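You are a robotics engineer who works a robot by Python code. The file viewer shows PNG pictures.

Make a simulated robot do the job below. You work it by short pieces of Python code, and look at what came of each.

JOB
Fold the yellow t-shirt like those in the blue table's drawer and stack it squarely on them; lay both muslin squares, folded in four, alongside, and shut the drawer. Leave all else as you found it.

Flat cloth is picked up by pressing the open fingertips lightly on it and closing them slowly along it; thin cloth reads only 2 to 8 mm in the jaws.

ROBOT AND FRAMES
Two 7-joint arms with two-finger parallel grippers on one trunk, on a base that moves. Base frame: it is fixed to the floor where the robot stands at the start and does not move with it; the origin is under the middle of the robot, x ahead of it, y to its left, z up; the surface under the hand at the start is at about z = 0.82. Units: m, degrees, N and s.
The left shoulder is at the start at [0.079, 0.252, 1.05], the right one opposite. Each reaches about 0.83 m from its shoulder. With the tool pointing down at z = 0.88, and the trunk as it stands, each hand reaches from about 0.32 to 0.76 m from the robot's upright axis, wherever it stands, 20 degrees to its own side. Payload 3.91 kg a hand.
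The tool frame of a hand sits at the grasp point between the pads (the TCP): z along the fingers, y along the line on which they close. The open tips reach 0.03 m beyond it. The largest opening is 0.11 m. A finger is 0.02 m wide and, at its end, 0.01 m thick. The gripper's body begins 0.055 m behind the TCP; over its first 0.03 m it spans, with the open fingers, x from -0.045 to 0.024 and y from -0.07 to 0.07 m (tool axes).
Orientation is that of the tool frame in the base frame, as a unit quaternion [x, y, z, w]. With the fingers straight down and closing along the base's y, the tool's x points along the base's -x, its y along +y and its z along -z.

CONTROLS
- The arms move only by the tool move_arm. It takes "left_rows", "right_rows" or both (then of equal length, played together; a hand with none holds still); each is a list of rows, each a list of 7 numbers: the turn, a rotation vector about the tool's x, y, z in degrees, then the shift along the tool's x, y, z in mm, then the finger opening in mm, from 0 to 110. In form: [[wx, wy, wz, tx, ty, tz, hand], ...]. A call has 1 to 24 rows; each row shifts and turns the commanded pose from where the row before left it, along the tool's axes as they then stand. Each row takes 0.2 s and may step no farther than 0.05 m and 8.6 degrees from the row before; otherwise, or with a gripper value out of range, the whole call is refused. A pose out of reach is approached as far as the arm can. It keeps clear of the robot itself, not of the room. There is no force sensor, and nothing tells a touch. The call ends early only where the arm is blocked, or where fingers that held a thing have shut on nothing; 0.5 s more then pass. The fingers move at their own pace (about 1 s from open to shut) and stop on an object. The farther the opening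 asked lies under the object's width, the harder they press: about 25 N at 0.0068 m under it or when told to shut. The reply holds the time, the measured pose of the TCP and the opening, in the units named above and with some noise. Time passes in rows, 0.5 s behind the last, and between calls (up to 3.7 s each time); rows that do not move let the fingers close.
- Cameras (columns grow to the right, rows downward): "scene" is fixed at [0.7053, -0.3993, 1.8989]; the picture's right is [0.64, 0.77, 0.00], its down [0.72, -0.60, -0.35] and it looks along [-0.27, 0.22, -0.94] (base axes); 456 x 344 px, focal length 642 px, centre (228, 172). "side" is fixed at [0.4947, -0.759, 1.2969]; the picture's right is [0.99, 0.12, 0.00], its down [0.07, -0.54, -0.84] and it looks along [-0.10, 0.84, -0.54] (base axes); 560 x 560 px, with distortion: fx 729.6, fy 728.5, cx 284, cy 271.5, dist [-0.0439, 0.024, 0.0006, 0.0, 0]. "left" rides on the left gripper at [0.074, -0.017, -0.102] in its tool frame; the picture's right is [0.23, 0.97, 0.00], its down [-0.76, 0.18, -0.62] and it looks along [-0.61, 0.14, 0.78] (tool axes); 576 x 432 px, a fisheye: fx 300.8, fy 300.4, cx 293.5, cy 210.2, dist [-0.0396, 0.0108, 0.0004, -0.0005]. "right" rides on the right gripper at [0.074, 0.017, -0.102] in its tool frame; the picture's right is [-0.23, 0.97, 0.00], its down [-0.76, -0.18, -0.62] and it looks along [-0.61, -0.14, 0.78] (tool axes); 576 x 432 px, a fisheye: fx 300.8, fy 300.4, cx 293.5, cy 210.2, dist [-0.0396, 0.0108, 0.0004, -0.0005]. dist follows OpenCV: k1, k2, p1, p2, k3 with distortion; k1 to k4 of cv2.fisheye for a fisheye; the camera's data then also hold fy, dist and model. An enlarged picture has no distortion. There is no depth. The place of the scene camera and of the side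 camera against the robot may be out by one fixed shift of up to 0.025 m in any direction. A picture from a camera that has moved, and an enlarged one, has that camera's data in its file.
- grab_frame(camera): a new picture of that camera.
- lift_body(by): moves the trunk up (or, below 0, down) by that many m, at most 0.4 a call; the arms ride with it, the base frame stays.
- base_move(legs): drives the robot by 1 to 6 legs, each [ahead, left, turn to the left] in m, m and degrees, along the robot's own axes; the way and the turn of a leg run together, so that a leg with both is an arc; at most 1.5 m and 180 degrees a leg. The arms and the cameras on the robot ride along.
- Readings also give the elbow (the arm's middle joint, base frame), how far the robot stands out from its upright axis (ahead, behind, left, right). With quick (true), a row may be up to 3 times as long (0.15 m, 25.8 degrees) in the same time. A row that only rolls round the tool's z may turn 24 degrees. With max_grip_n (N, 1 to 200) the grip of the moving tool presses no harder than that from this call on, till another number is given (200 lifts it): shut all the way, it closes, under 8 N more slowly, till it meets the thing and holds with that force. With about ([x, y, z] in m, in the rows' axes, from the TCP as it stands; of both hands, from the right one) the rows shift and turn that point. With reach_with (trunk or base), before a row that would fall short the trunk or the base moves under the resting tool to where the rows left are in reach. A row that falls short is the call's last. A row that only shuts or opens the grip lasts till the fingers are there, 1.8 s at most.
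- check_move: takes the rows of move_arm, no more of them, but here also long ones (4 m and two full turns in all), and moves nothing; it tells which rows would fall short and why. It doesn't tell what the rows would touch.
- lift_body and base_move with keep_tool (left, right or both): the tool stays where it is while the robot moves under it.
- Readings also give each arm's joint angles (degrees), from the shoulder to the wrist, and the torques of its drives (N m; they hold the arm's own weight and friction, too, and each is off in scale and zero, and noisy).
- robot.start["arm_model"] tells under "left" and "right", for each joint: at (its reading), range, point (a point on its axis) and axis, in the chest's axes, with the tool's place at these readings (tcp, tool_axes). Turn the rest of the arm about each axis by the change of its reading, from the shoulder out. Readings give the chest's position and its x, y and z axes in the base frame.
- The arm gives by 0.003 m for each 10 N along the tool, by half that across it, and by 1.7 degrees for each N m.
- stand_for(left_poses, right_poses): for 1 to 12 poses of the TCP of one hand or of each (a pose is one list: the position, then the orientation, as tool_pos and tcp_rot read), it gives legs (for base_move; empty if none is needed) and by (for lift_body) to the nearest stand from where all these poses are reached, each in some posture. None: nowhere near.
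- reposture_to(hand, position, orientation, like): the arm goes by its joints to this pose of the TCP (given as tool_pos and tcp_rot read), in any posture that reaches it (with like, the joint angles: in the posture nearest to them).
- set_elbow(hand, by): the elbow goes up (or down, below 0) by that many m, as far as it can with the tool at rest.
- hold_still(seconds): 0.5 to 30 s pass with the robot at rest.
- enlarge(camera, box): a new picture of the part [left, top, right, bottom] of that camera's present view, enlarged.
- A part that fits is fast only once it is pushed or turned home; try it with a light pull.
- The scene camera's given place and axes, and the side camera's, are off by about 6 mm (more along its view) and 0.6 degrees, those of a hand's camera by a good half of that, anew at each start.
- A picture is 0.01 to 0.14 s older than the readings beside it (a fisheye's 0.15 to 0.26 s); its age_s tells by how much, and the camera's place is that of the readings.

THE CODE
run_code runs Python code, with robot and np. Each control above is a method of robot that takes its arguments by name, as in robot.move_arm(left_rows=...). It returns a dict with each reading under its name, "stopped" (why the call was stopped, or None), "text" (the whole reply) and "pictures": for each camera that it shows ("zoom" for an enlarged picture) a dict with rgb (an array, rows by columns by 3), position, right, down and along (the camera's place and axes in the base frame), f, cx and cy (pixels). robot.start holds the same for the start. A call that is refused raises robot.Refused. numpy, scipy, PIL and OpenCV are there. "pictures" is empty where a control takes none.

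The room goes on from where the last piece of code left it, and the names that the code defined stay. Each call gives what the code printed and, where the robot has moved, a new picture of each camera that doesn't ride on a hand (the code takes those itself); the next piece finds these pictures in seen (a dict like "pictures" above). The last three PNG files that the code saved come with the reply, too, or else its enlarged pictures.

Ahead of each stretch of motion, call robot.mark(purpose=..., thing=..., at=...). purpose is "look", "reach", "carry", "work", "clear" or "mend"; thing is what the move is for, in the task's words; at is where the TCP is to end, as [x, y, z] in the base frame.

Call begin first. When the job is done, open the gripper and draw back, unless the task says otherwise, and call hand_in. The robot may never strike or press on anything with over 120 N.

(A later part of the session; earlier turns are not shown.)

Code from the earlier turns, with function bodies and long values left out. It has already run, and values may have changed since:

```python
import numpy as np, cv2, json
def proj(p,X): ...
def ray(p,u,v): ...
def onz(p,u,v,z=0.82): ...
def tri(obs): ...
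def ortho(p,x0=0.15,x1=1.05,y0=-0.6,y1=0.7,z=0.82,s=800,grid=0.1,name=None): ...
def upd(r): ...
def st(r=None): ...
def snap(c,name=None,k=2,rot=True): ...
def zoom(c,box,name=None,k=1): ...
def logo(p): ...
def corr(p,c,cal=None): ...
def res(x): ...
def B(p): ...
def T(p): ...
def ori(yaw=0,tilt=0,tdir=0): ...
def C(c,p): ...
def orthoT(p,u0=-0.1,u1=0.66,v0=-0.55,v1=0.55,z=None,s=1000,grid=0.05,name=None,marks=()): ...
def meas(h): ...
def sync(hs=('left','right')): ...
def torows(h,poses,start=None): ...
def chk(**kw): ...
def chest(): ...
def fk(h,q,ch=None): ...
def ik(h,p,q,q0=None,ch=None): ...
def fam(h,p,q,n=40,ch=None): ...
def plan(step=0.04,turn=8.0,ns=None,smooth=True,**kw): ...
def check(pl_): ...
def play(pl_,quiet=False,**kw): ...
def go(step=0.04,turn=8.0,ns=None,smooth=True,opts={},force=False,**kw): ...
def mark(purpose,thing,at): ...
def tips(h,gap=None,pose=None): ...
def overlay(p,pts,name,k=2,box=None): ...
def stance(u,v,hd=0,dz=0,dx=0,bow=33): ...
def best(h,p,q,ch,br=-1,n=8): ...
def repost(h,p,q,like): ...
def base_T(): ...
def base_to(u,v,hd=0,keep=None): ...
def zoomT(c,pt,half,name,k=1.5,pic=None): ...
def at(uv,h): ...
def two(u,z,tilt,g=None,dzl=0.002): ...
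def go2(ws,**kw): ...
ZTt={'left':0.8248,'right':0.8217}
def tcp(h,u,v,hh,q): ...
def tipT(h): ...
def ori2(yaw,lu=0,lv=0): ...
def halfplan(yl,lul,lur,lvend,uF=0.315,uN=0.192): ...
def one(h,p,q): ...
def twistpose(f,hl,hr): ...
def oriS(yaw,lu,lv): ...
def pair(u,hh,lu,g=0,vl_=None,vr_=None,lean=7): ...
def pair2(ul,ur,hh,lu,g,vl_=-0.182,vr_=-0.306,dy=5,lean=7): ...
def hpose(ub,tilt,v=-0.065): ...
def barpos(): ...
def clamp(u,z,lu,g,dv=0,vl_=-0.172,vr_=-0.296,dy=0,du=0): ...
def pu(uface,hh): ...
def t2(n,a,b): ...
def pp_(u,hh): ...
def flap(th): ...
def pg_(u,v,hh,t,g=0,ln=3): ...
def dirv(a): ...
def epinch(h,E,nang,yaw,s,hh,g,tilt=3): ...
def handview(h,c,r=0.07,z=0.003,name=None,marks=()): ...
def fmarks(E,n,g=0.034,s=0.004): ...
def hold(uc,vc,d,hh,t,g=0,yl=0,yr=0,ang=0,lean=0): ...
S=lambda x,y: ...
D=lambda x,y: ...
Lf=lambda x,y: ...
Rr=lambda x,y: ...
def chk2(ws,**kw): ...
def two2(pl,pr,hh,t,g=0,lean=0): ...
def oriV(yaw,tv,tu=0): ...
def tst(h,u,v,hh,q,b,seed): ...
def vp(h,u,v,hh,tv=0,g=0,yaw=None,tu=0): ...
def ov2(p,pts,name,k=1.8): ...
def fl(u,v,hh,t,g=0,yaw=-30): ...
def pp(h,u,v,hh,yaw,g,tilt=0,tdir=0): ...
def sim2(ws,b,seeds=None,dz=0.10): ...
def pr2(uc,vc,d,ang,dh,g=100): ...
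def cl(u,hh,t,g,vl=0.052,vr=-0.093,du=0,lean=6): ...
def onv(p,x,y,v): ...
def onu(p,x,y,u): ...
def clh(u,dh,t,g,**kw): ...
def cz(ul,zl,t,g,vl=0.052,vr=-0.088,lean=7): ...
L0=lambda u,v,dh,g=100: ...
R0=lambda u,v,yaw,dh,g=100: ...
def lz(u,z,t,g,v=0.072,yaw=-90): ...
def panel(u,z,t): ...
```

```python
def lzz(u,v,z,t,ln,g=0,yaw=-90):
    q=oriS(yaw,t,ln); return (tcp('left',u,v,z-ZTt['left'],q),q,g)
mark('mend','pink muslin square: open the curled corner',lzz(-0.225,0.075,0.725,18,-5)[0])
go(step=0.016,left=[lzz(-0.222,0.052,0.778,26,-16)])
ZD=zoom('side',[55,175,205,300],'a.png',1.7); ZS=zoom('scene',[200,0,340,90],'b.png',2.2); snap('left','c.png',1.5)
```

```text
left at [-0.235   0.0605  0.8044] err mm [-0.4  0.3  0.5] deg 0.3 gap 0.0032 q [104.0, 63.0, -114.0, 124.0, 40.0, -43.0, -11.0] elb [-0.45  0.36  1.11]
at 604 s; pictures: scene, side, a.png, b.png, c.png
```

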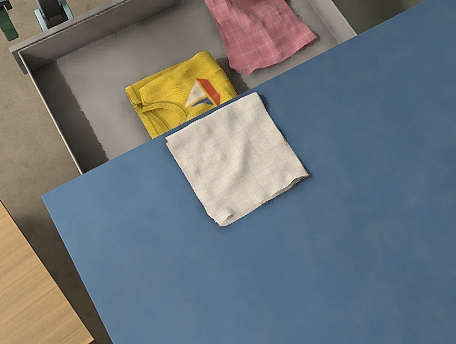

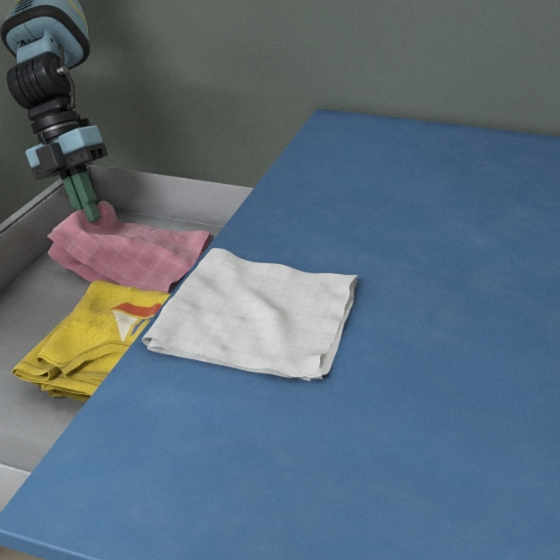

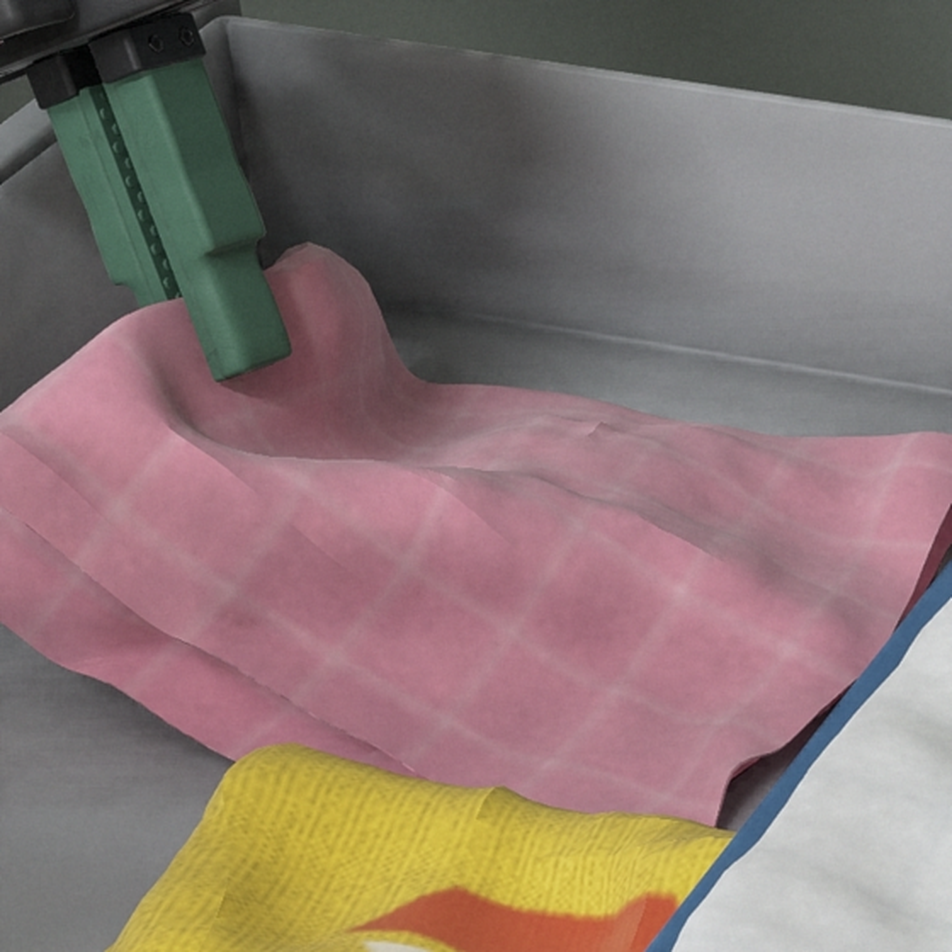

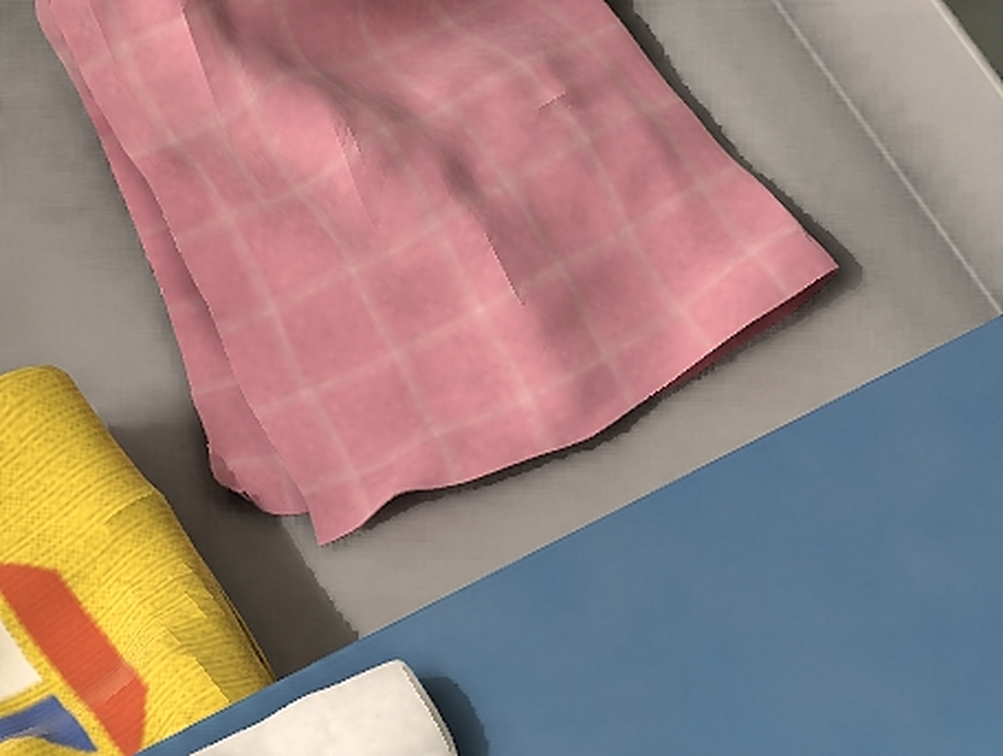

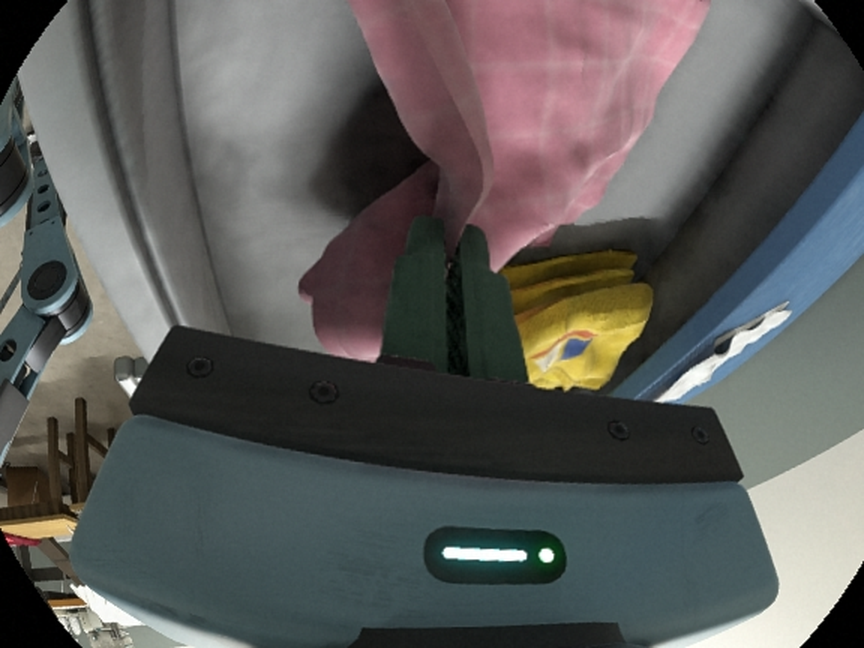

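```python
go(step=0.013,left=[lzz(-0.228,0.068,0.758,17,-16),lzz(-0.232,0.088,0.736,7,-12)])
ZD=zoom('side',[35,175,205,300],'a.png',1.7); orthoT(C('scene',snap('scene')),-0.36,0.0,-0.3,0.26,s=1600,z=0.712,grid=0.05,name='b.png'); snap('left','c.png',1.5)
```

```text
left at [-0.2361  0.0951  0.765 ] err mm [-0.5  0.9 -0.1] deg 0.3 gap 0.0032 q [110.0, 58.0, -121.0, 110.0, 74.0, -45.0, -32.0] elb [-0.42  0.34  1.12]
at 605 s; pictures: scene, side, a.png, b.png, c.png
```

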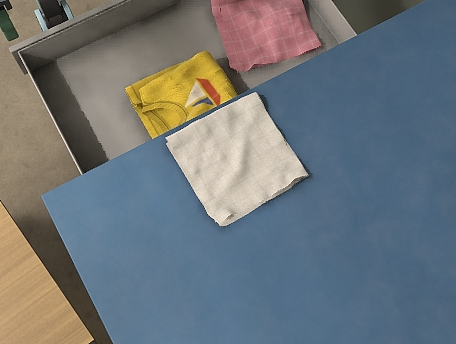

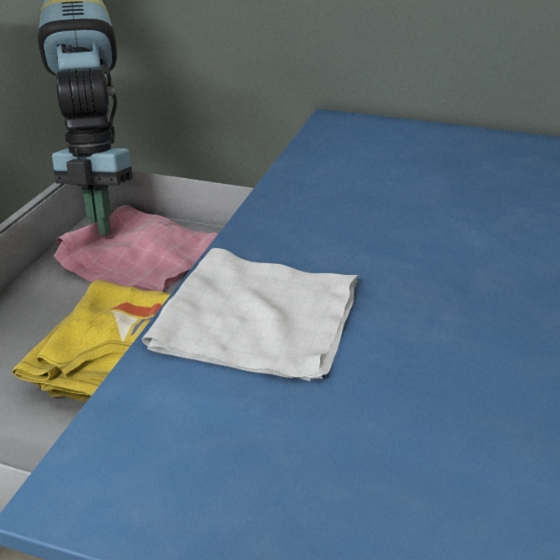

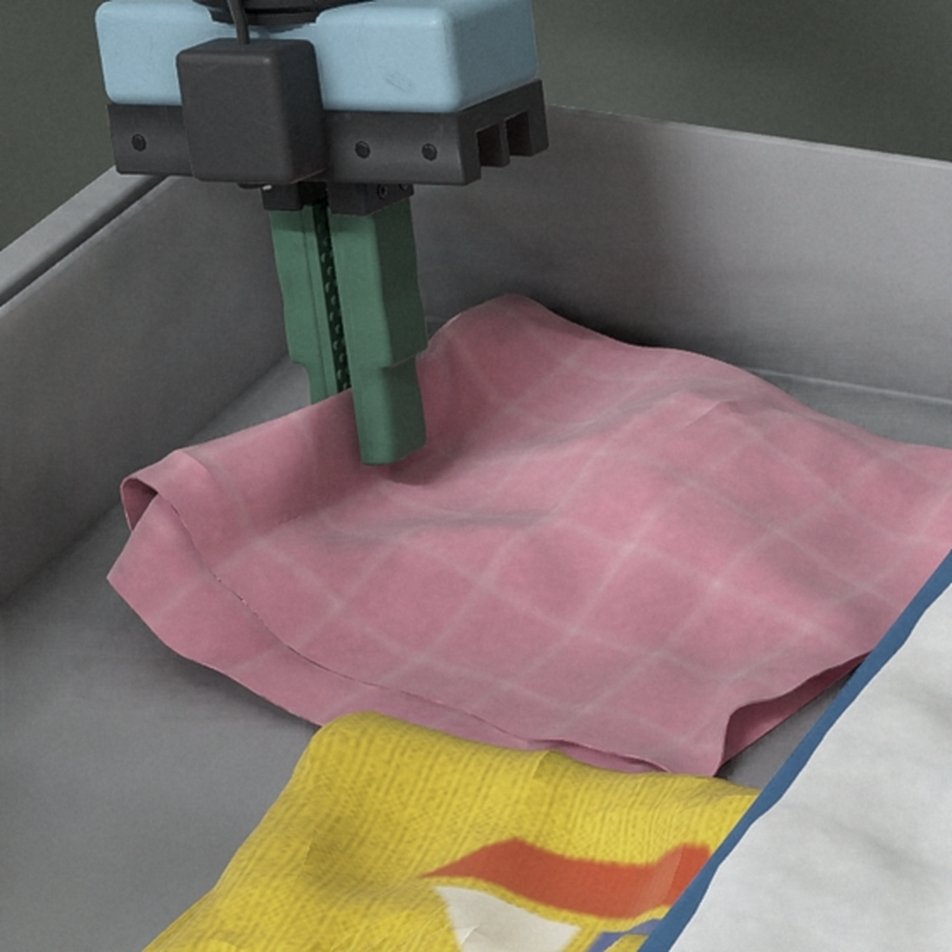

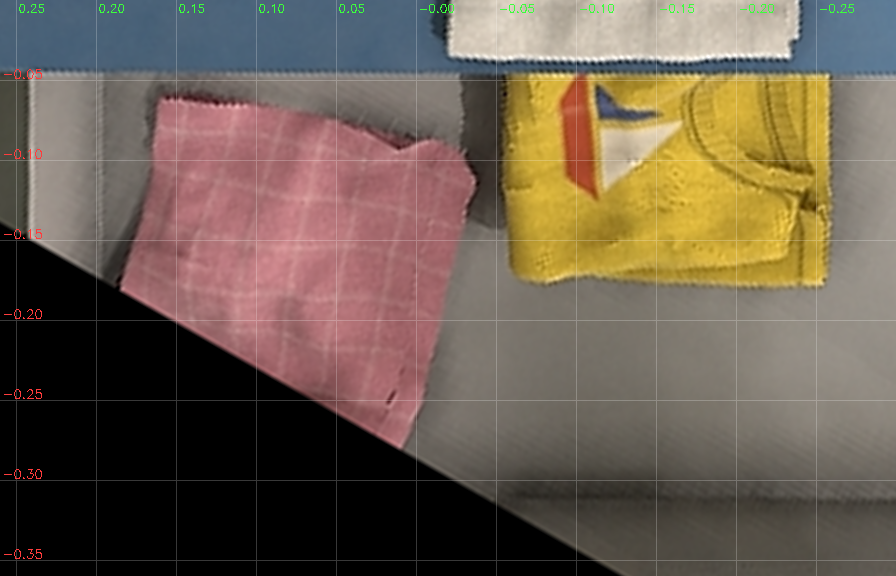

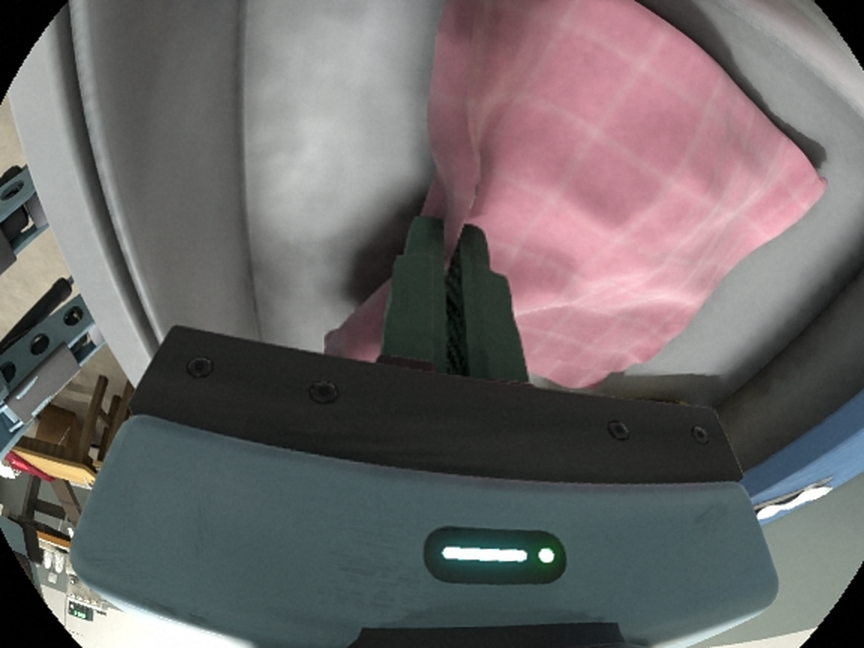

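```python
mark('clear','pink muslin square',lzz(-0.2,0.085,0.78,5,0)[0])
go(step=[0.008,0.018,0.03],ns=[2,0,0],left=[lzz(-0.236,0.088,0.737,6,-8,30),lzz(-0.24,0.086,0.775,4,-3,36),lzz(-0.195,0.082,0.765,6,0,96,-10)])
ZD=zoom('side',[35,175,205,300],'a.png',1.7); orthoT(C('scene',snap('scene')),-0.36,0.0,-0.3,0.26,s=1600,z=0.712,grid=0.05,name='b.png')
orthoT(C('left',snap('left')),-0.34,0.0,-0.1,0.24,s=2400,z=0.716,grid=0.02,name='c.png');
```

```text
left at [-0.198   0.0826  0.7938] err mm [ 0.2  0.6 -1. ] deg 0.6 gap 0.0965 q [110.0, 50.0, -112.0, 106.0, 73.0, -63.0, 53.0] elb [-0.38  0.31  1.12]
at 609 s; pictures: scene, side, a.png, b.png, c.png
```

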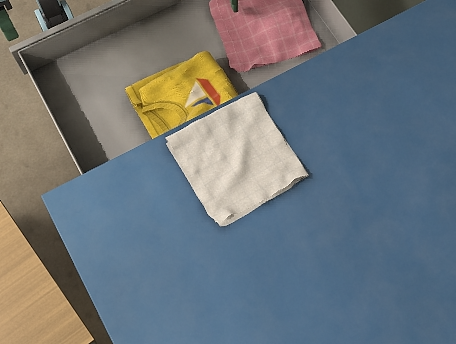

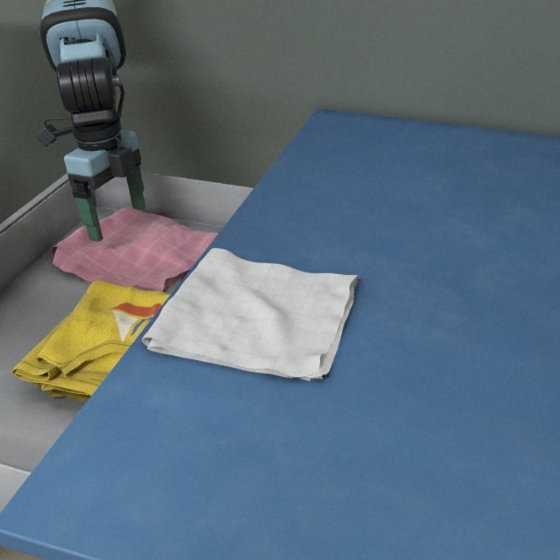

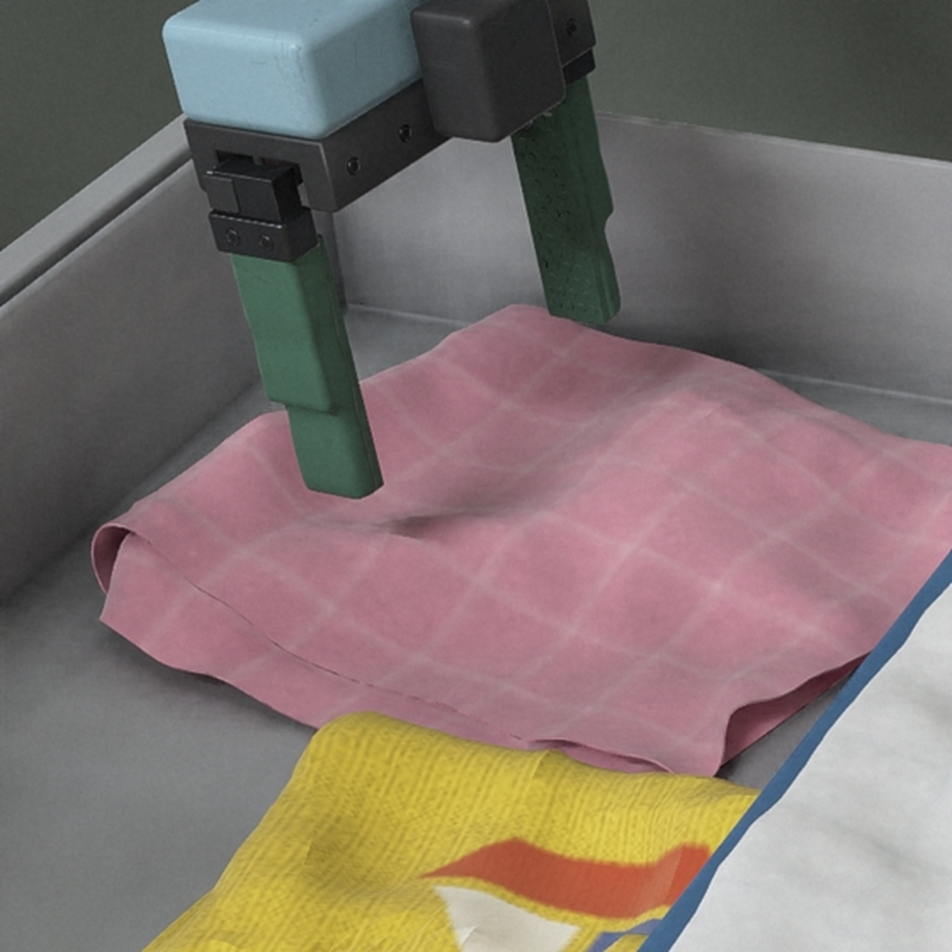

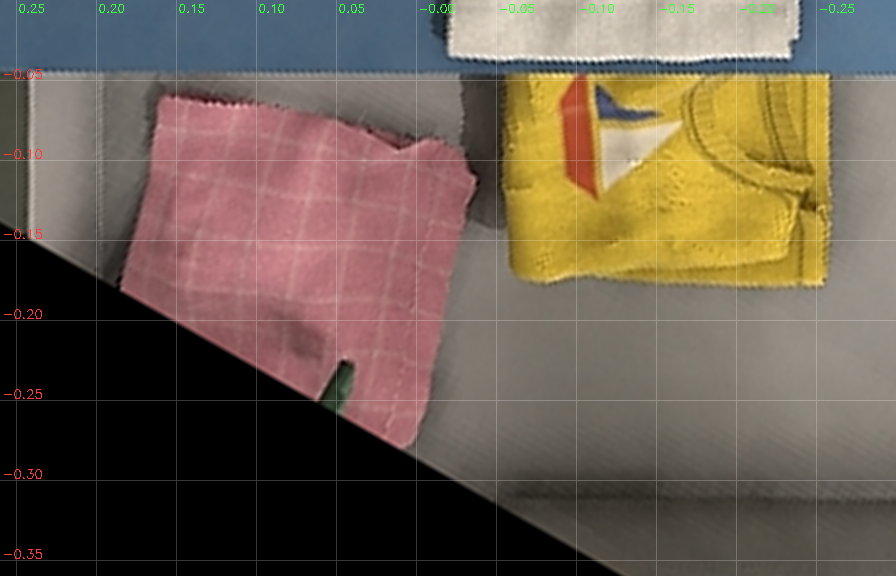

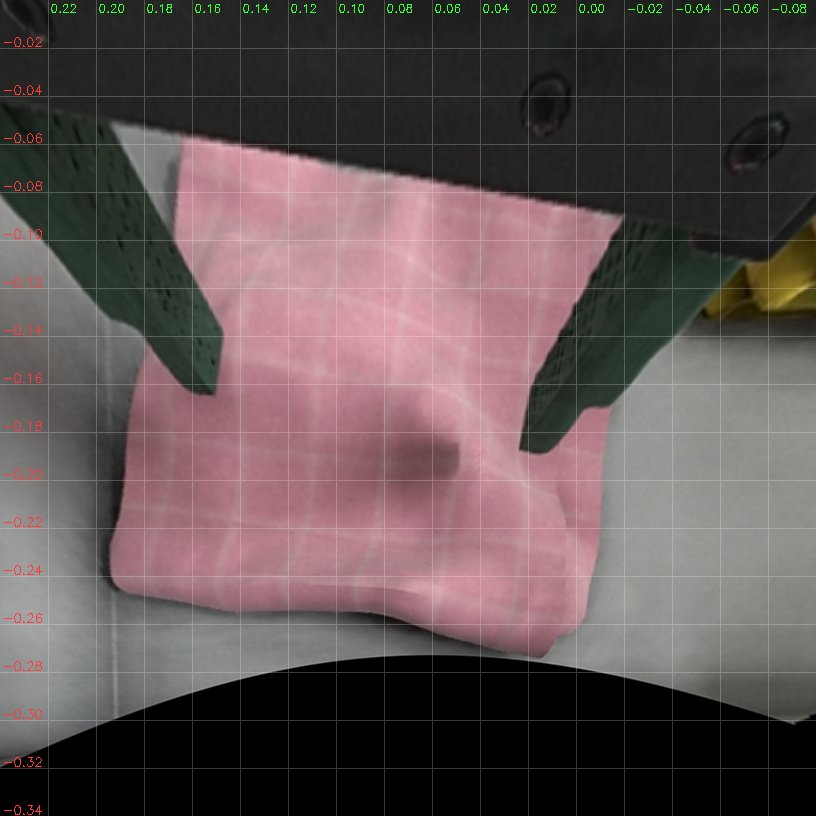

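```python
def pz(u,v,yaw,t,dz=0,g=100,z0=0.7108): return lzz(u,v,z0+dz+0.008*np.sin(np.radians(t)),t,0,g,yaw)
mark('carry','pink muslin square: slide it beside the shirts',pz(-0.038,0.072,0,28)[0])
go(step=0.018,left=[pz(-0.20,0.088,-9,6,0.012),pz(-0.20,0.088,-9,6)],ns=[0,2])
ZD=zoom('side',[35,175,205,300],'a.png',1.5)
go(step=0.018,left=[pz(-0.185,0.081,-5,8),pz(-0.15,0.074,-1,13),pz(-0.10,0.072,0,21)])
ZD=zoom('side',[65,175,235,300],'b.png',1.5); snap('left','c.png',1.5)
```

```text
left at [-0.2025  0.0876  0.7465] err mm [ 0.6 -0.4  5. ] deg 1.0 gap 0.0994 q [105.0, 48.0, -114.0, 102.0, 69.0, -56.0, 53.0] elb [-0.38  0.3   1.09]
left at [-0.1106  0.0716  0.7479] err mm [ 0.1 -0.4  6.2] deg 0.3 gap 0.0994 q [102.0, 42.0, -111.0, 91.0, 56.0, -50.0, 67.0] elb [-0.36  0.27  1.08]
at 612 s; pictures: scene, side, a.png, b.png, c.png
```

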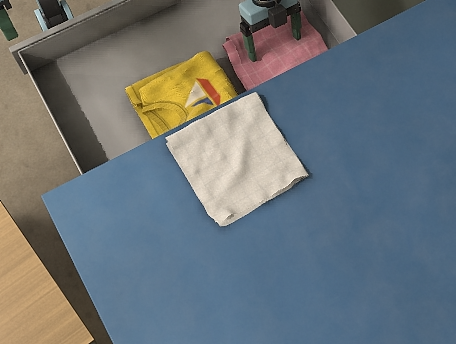

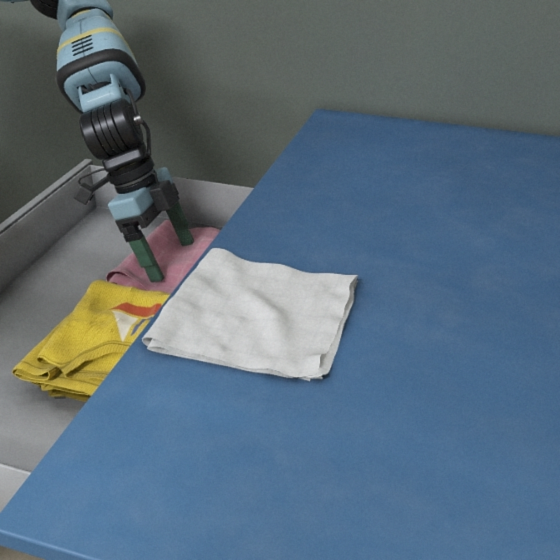

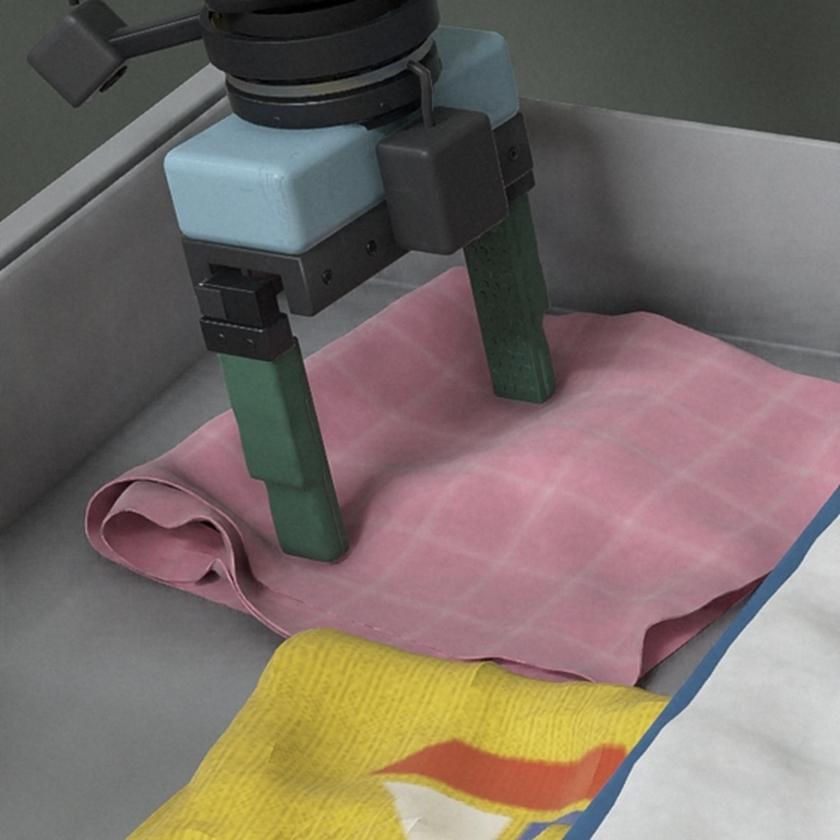

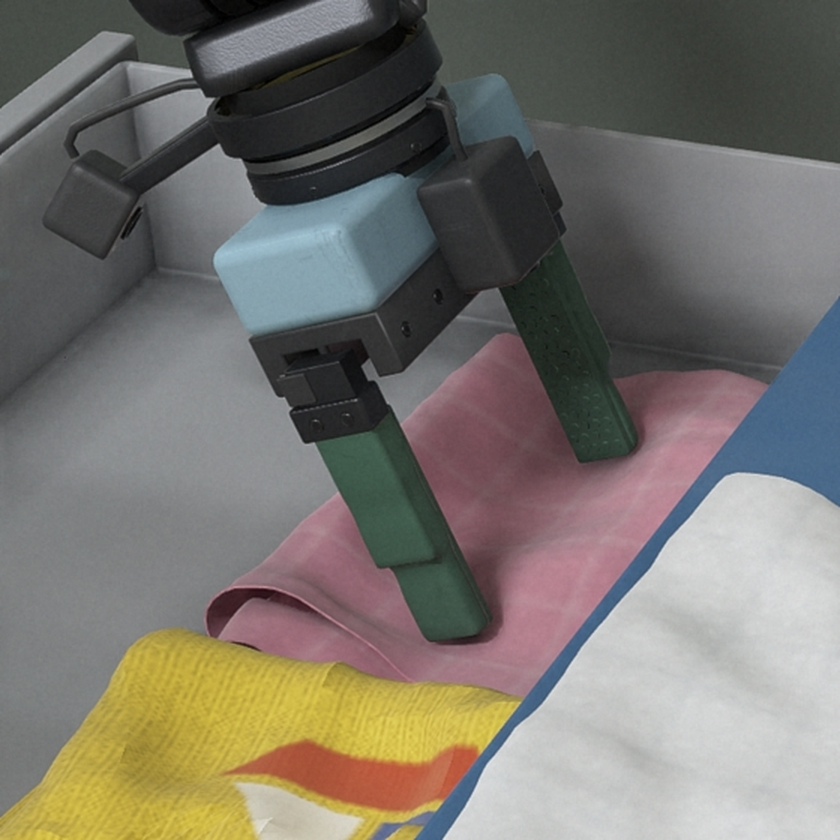

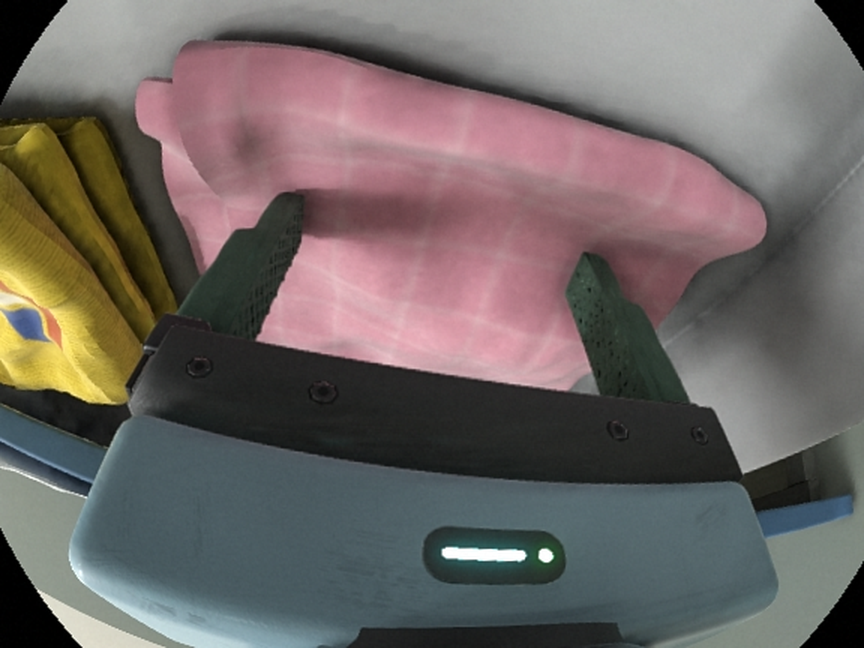

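```python
go(step=0.016,left=[pz(-0.08,0.072,0,24,0.003),pz(-0.042,0.072,0,29,0.0035)])
mark('clear','pink muslin square',pz(-0.09,0.072,0,32,0.04)[0])
go(step=0.015,left=[pz(-0.046,0.072,0,29,0.018),pz(-0.088,0.072,0,32,0.04)])
ZD=zoom('side',[65,175,235,300],'b.png',1.5); snap('left','c.png',1.7); orthoT(C('scene',snap('scene')),-0.36,0.0,-0.3,0.26,s=1600,z=0.712,grid=0.05,name='a.png');
```

```text
left at [-0.0568  0.0722  0.748 ] err mm [-0.2  0.2  3.6] deg 0.3 gap 0.0994 q [101.0, 38.0, -110.0, 82.0, 50.0, -44.0, 68.0] elb [-0.35  0.25  1.07]
left at [-0.1046  0.0725  0.7808] err mm [-0.7  0.5  0.3] deg 0.3 gap 0.0994 q [103.0, 46.0, -110.0, 99.0, 40.0, -51.0, 78.0] elb [-0.37  0.29  1.09]
at 615 s; pictures: scene, side, b.png, c.png, a.png
```

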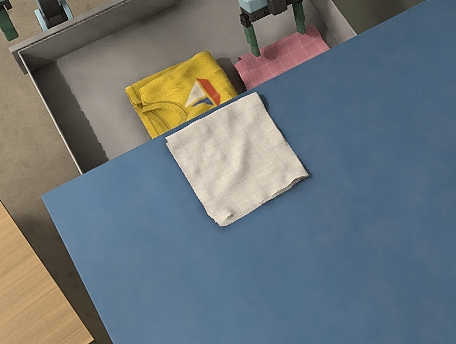

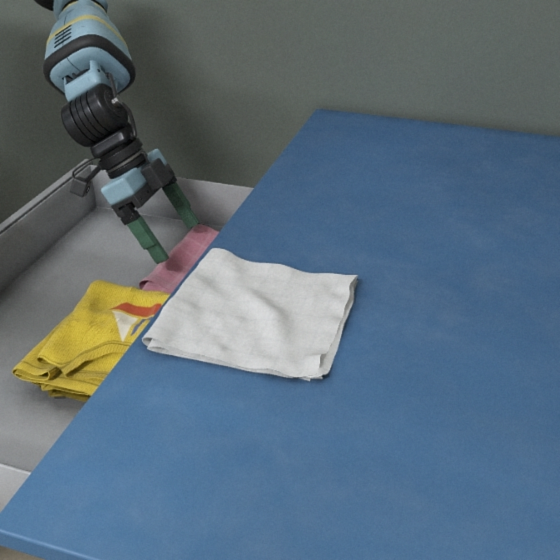

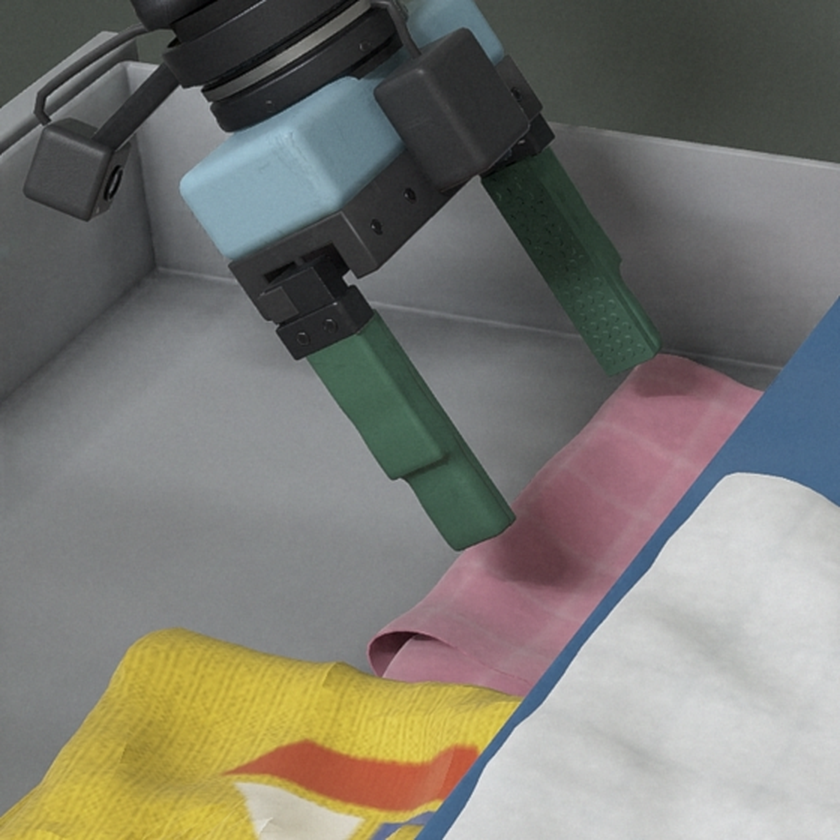

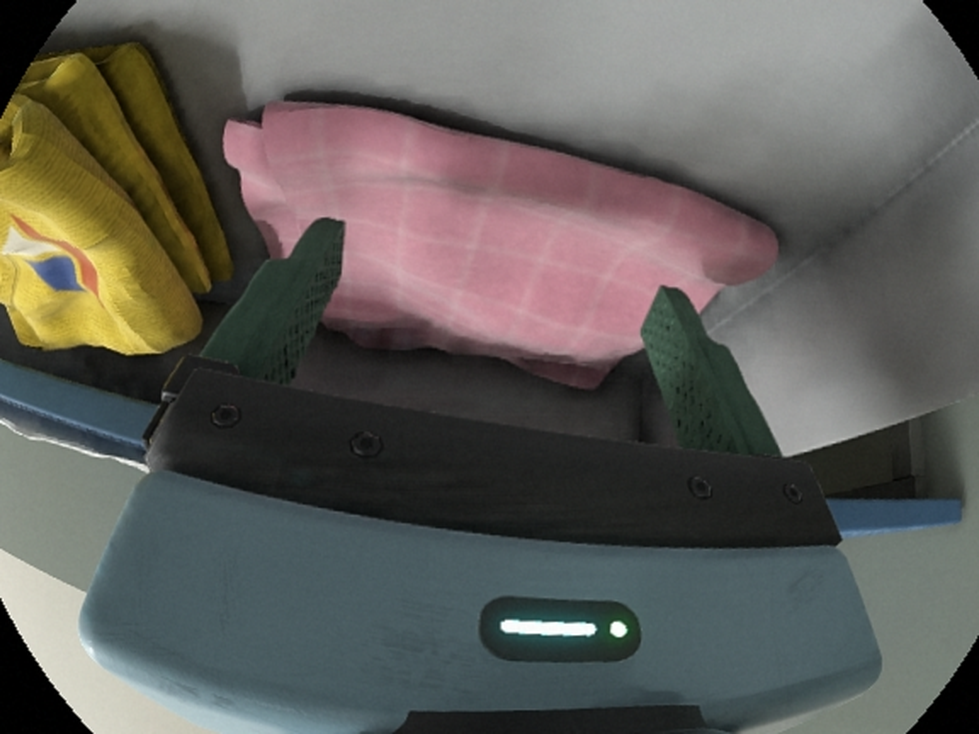

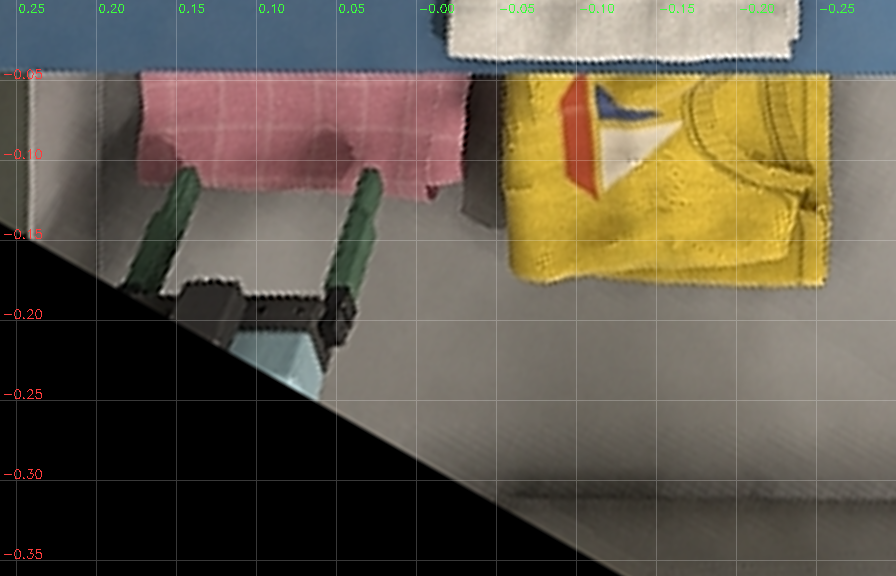

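```python
ZL=zoom('left',[120,40,470,260],'a.png',1.7); pl=C('left',ZL)
orthoT(pl,-0.16,0.14,-0.10,0.24,s=2600,z=0.718,grid=0.02,name='b.png'); zoom('left',[0,10,170,230],'c.png',1.6)
```

```text
at 615 s; pictures: a.png, b.png, c.png
```

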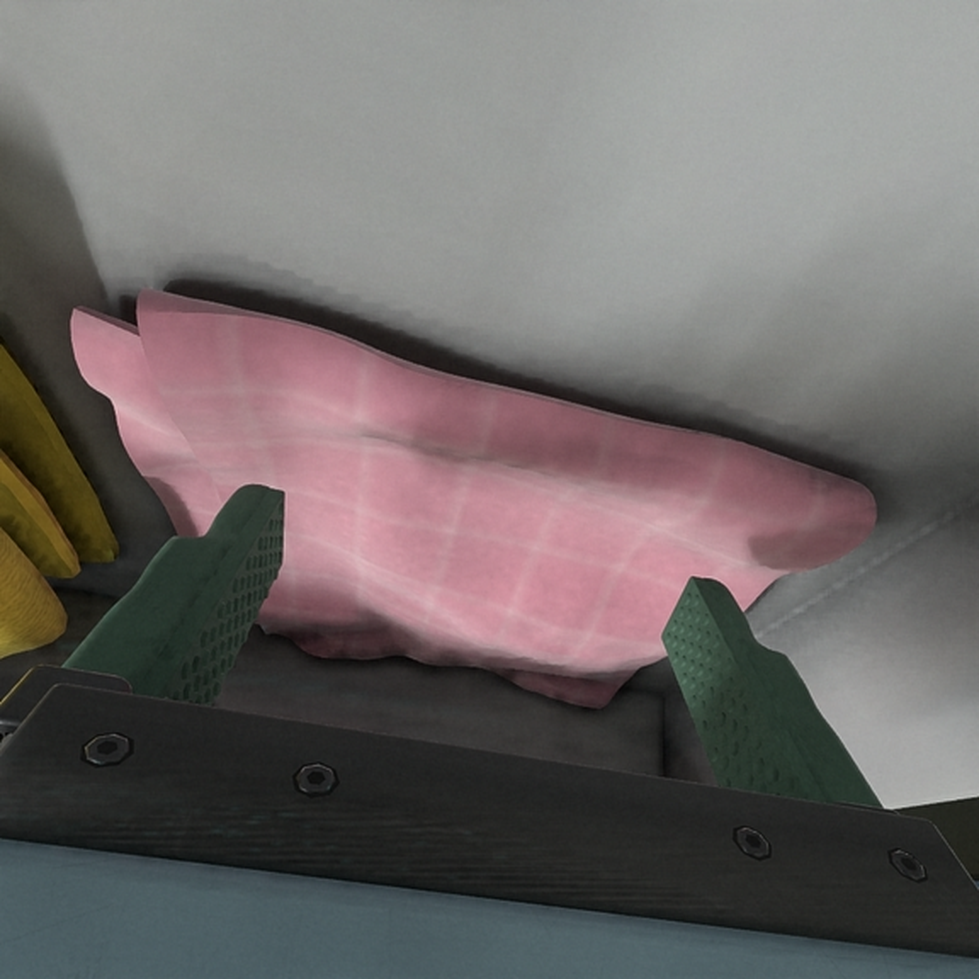

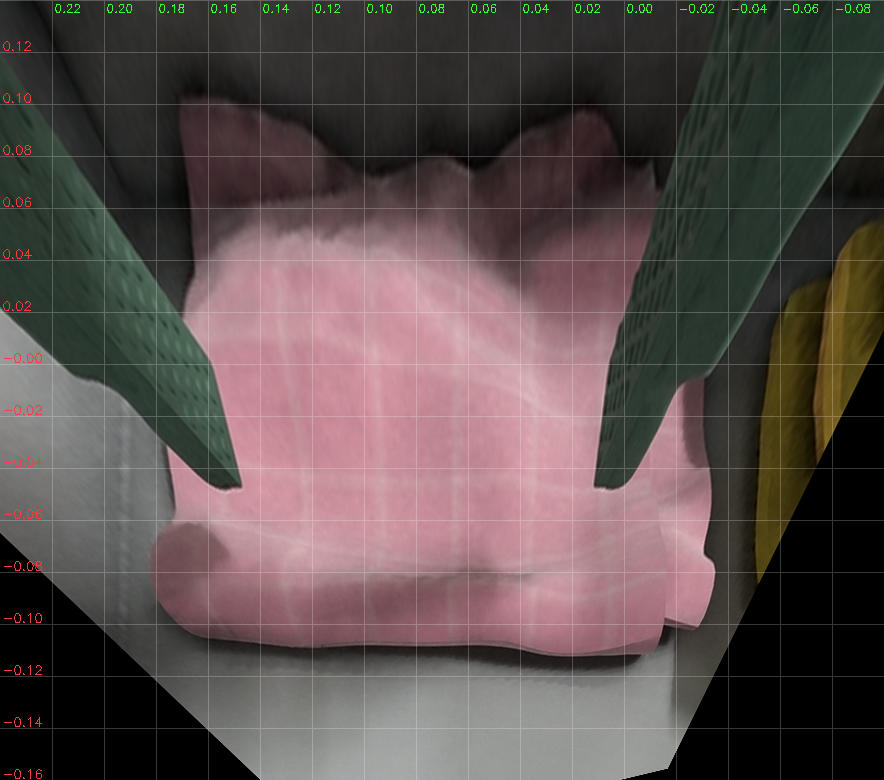

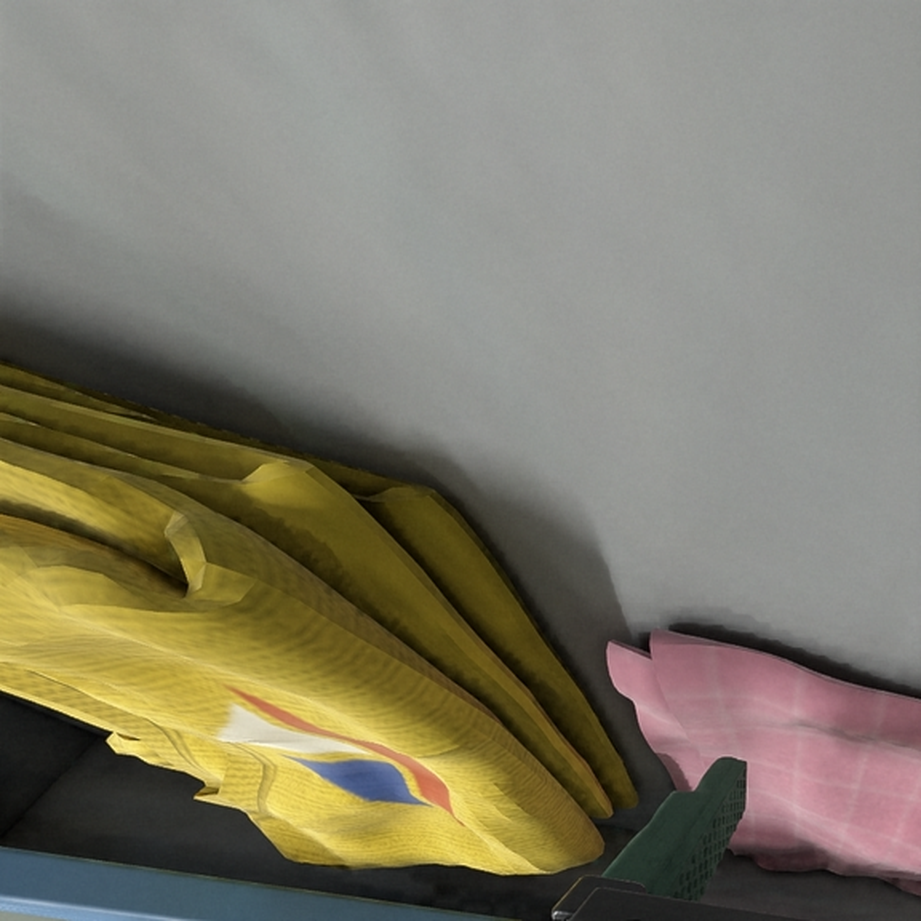

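```python
mark('work','pink muslin square: pat the fold flat',pz(-0.094,0.045,0,20,0.004)[0])
go(step=[0.02,0.012,0.015,0.03,0.012,0.02],smooth=False,left=[pz(-0.094,0.047,0,22,0.028),pz(-0.094,0.047,0,20,0.0042),pz(-0.094,0.05,0,20,0.028),pz(-0.092,0.10,0,20,0.028),pz(-0.092,0.10,0,20,0.0042),pz(-0.105,0.095,0,24,0.045)],ns=[0,3,2,2,3,2])
ZL=zoom('left',[120,40,470,260],'a.png',1.7); pl=C('left',ZL)
ZD=zoom('side',[105,205,235,300],'b.png',1.5); orthoT(C('scene',snap('scene')),-0.2,0.25,-0.3,0.26,s=1600,z=0.822,grid=0.05,name='c.png');
```

```text
left at [-0.1179  0.0952  0.786 ] err mm [-0.7  0.2 -0.5] deg 0.1 gap 0.0994 q [105.0, 48.0, -109.0, 98.0, 54.0, -53.0, 67.0] elb [-0.38  0.3   1.1 ]
at 618 s; pictures: scene, side, a.png, b.png, c.png
```

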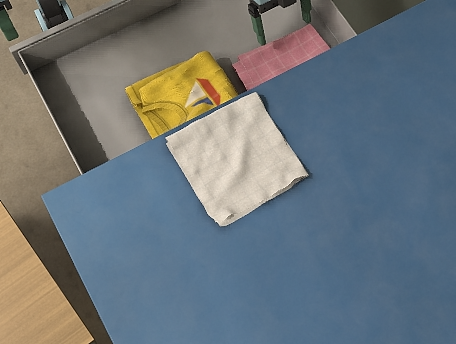

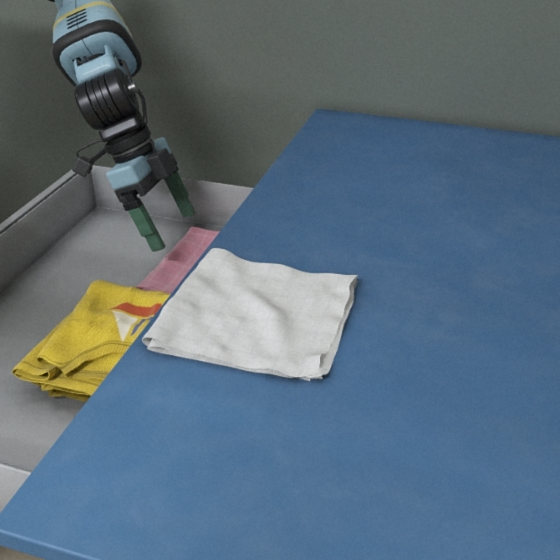

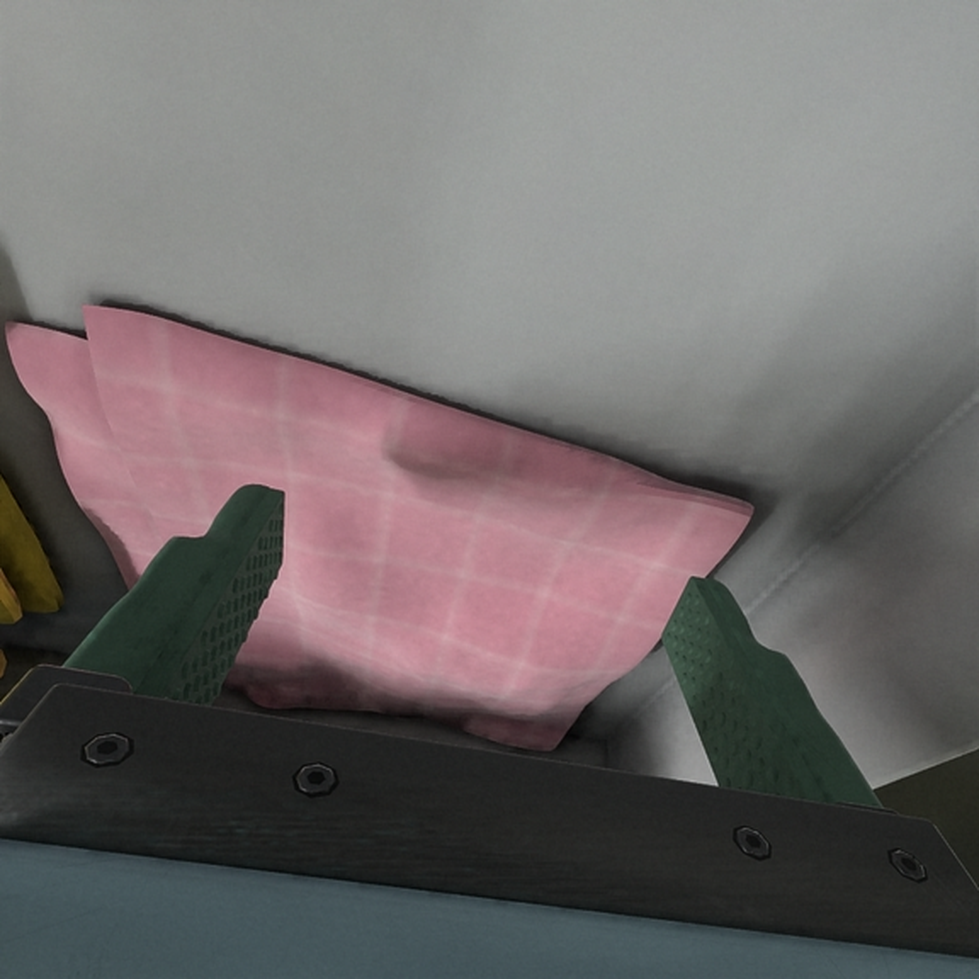

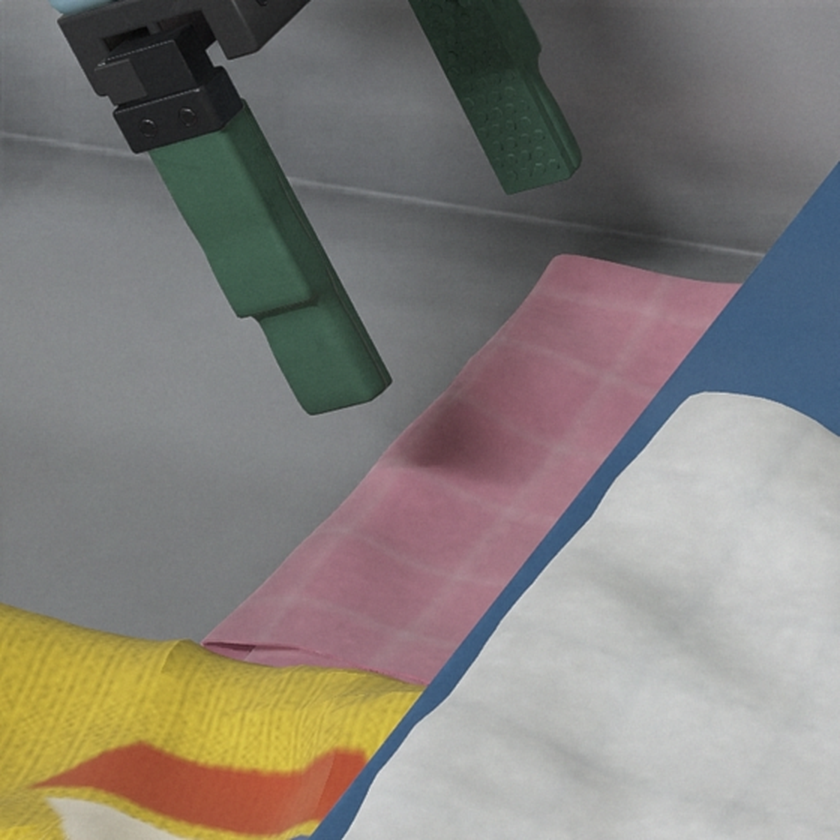

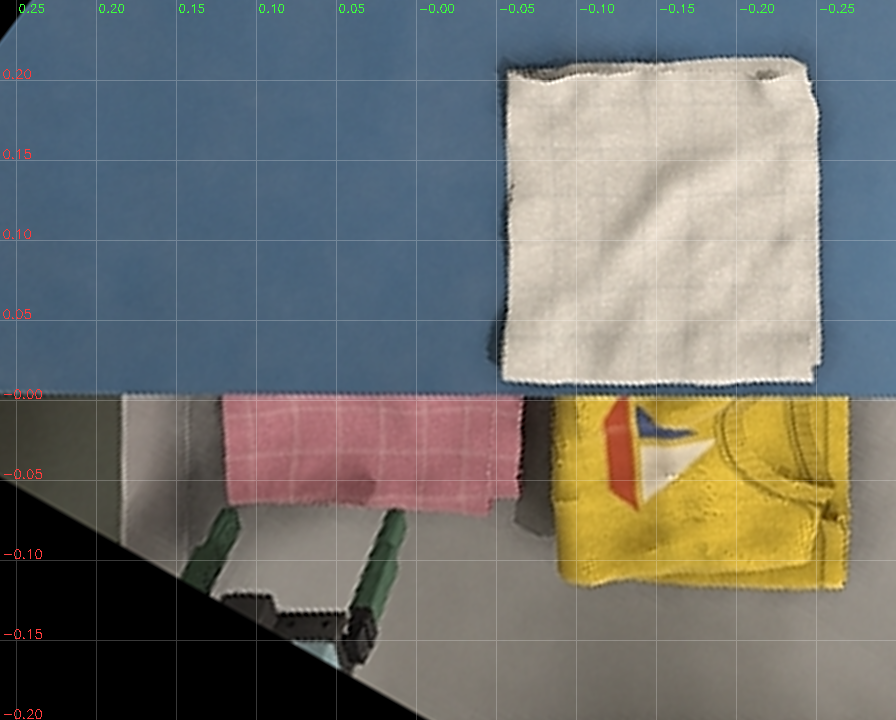

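```python
st()
ps=snap('scene','a.png',2)
pd_=snap('side','b.png',2)
orthoT(C('scene',ps),-0.36,0.3,-0.35,0.3,s=1400,z=0.822,name='c.png')
```

```text
t 618.3 stopped None base [-0.404, 0.0192, -10.4] chest [-0.3623, 0.0121, 1.1597] trunk [-0.413, 0.101]
  left [0.197, 0.1899, 0.786] [0.087, 0.974, -0.018, 0.206] gap 0.0994 q [105.0, 48.4, -109.3, 98.5, 53.7, -52.6, 67.4] elbow [-0.0232, 0.4391, 1.0981]
  right [-0.0344, -0.275, 0.9807] [-0.637, 0.766, -0.068, 0.058] gap 0.0403 q [122.1, 55.6, -94.3, 130.1, 84.0, -85.7, -15.3] elbow [-0.2309, -0.531, 1.174]
at 618 s; pictures: a.png, b.png, c.png
```

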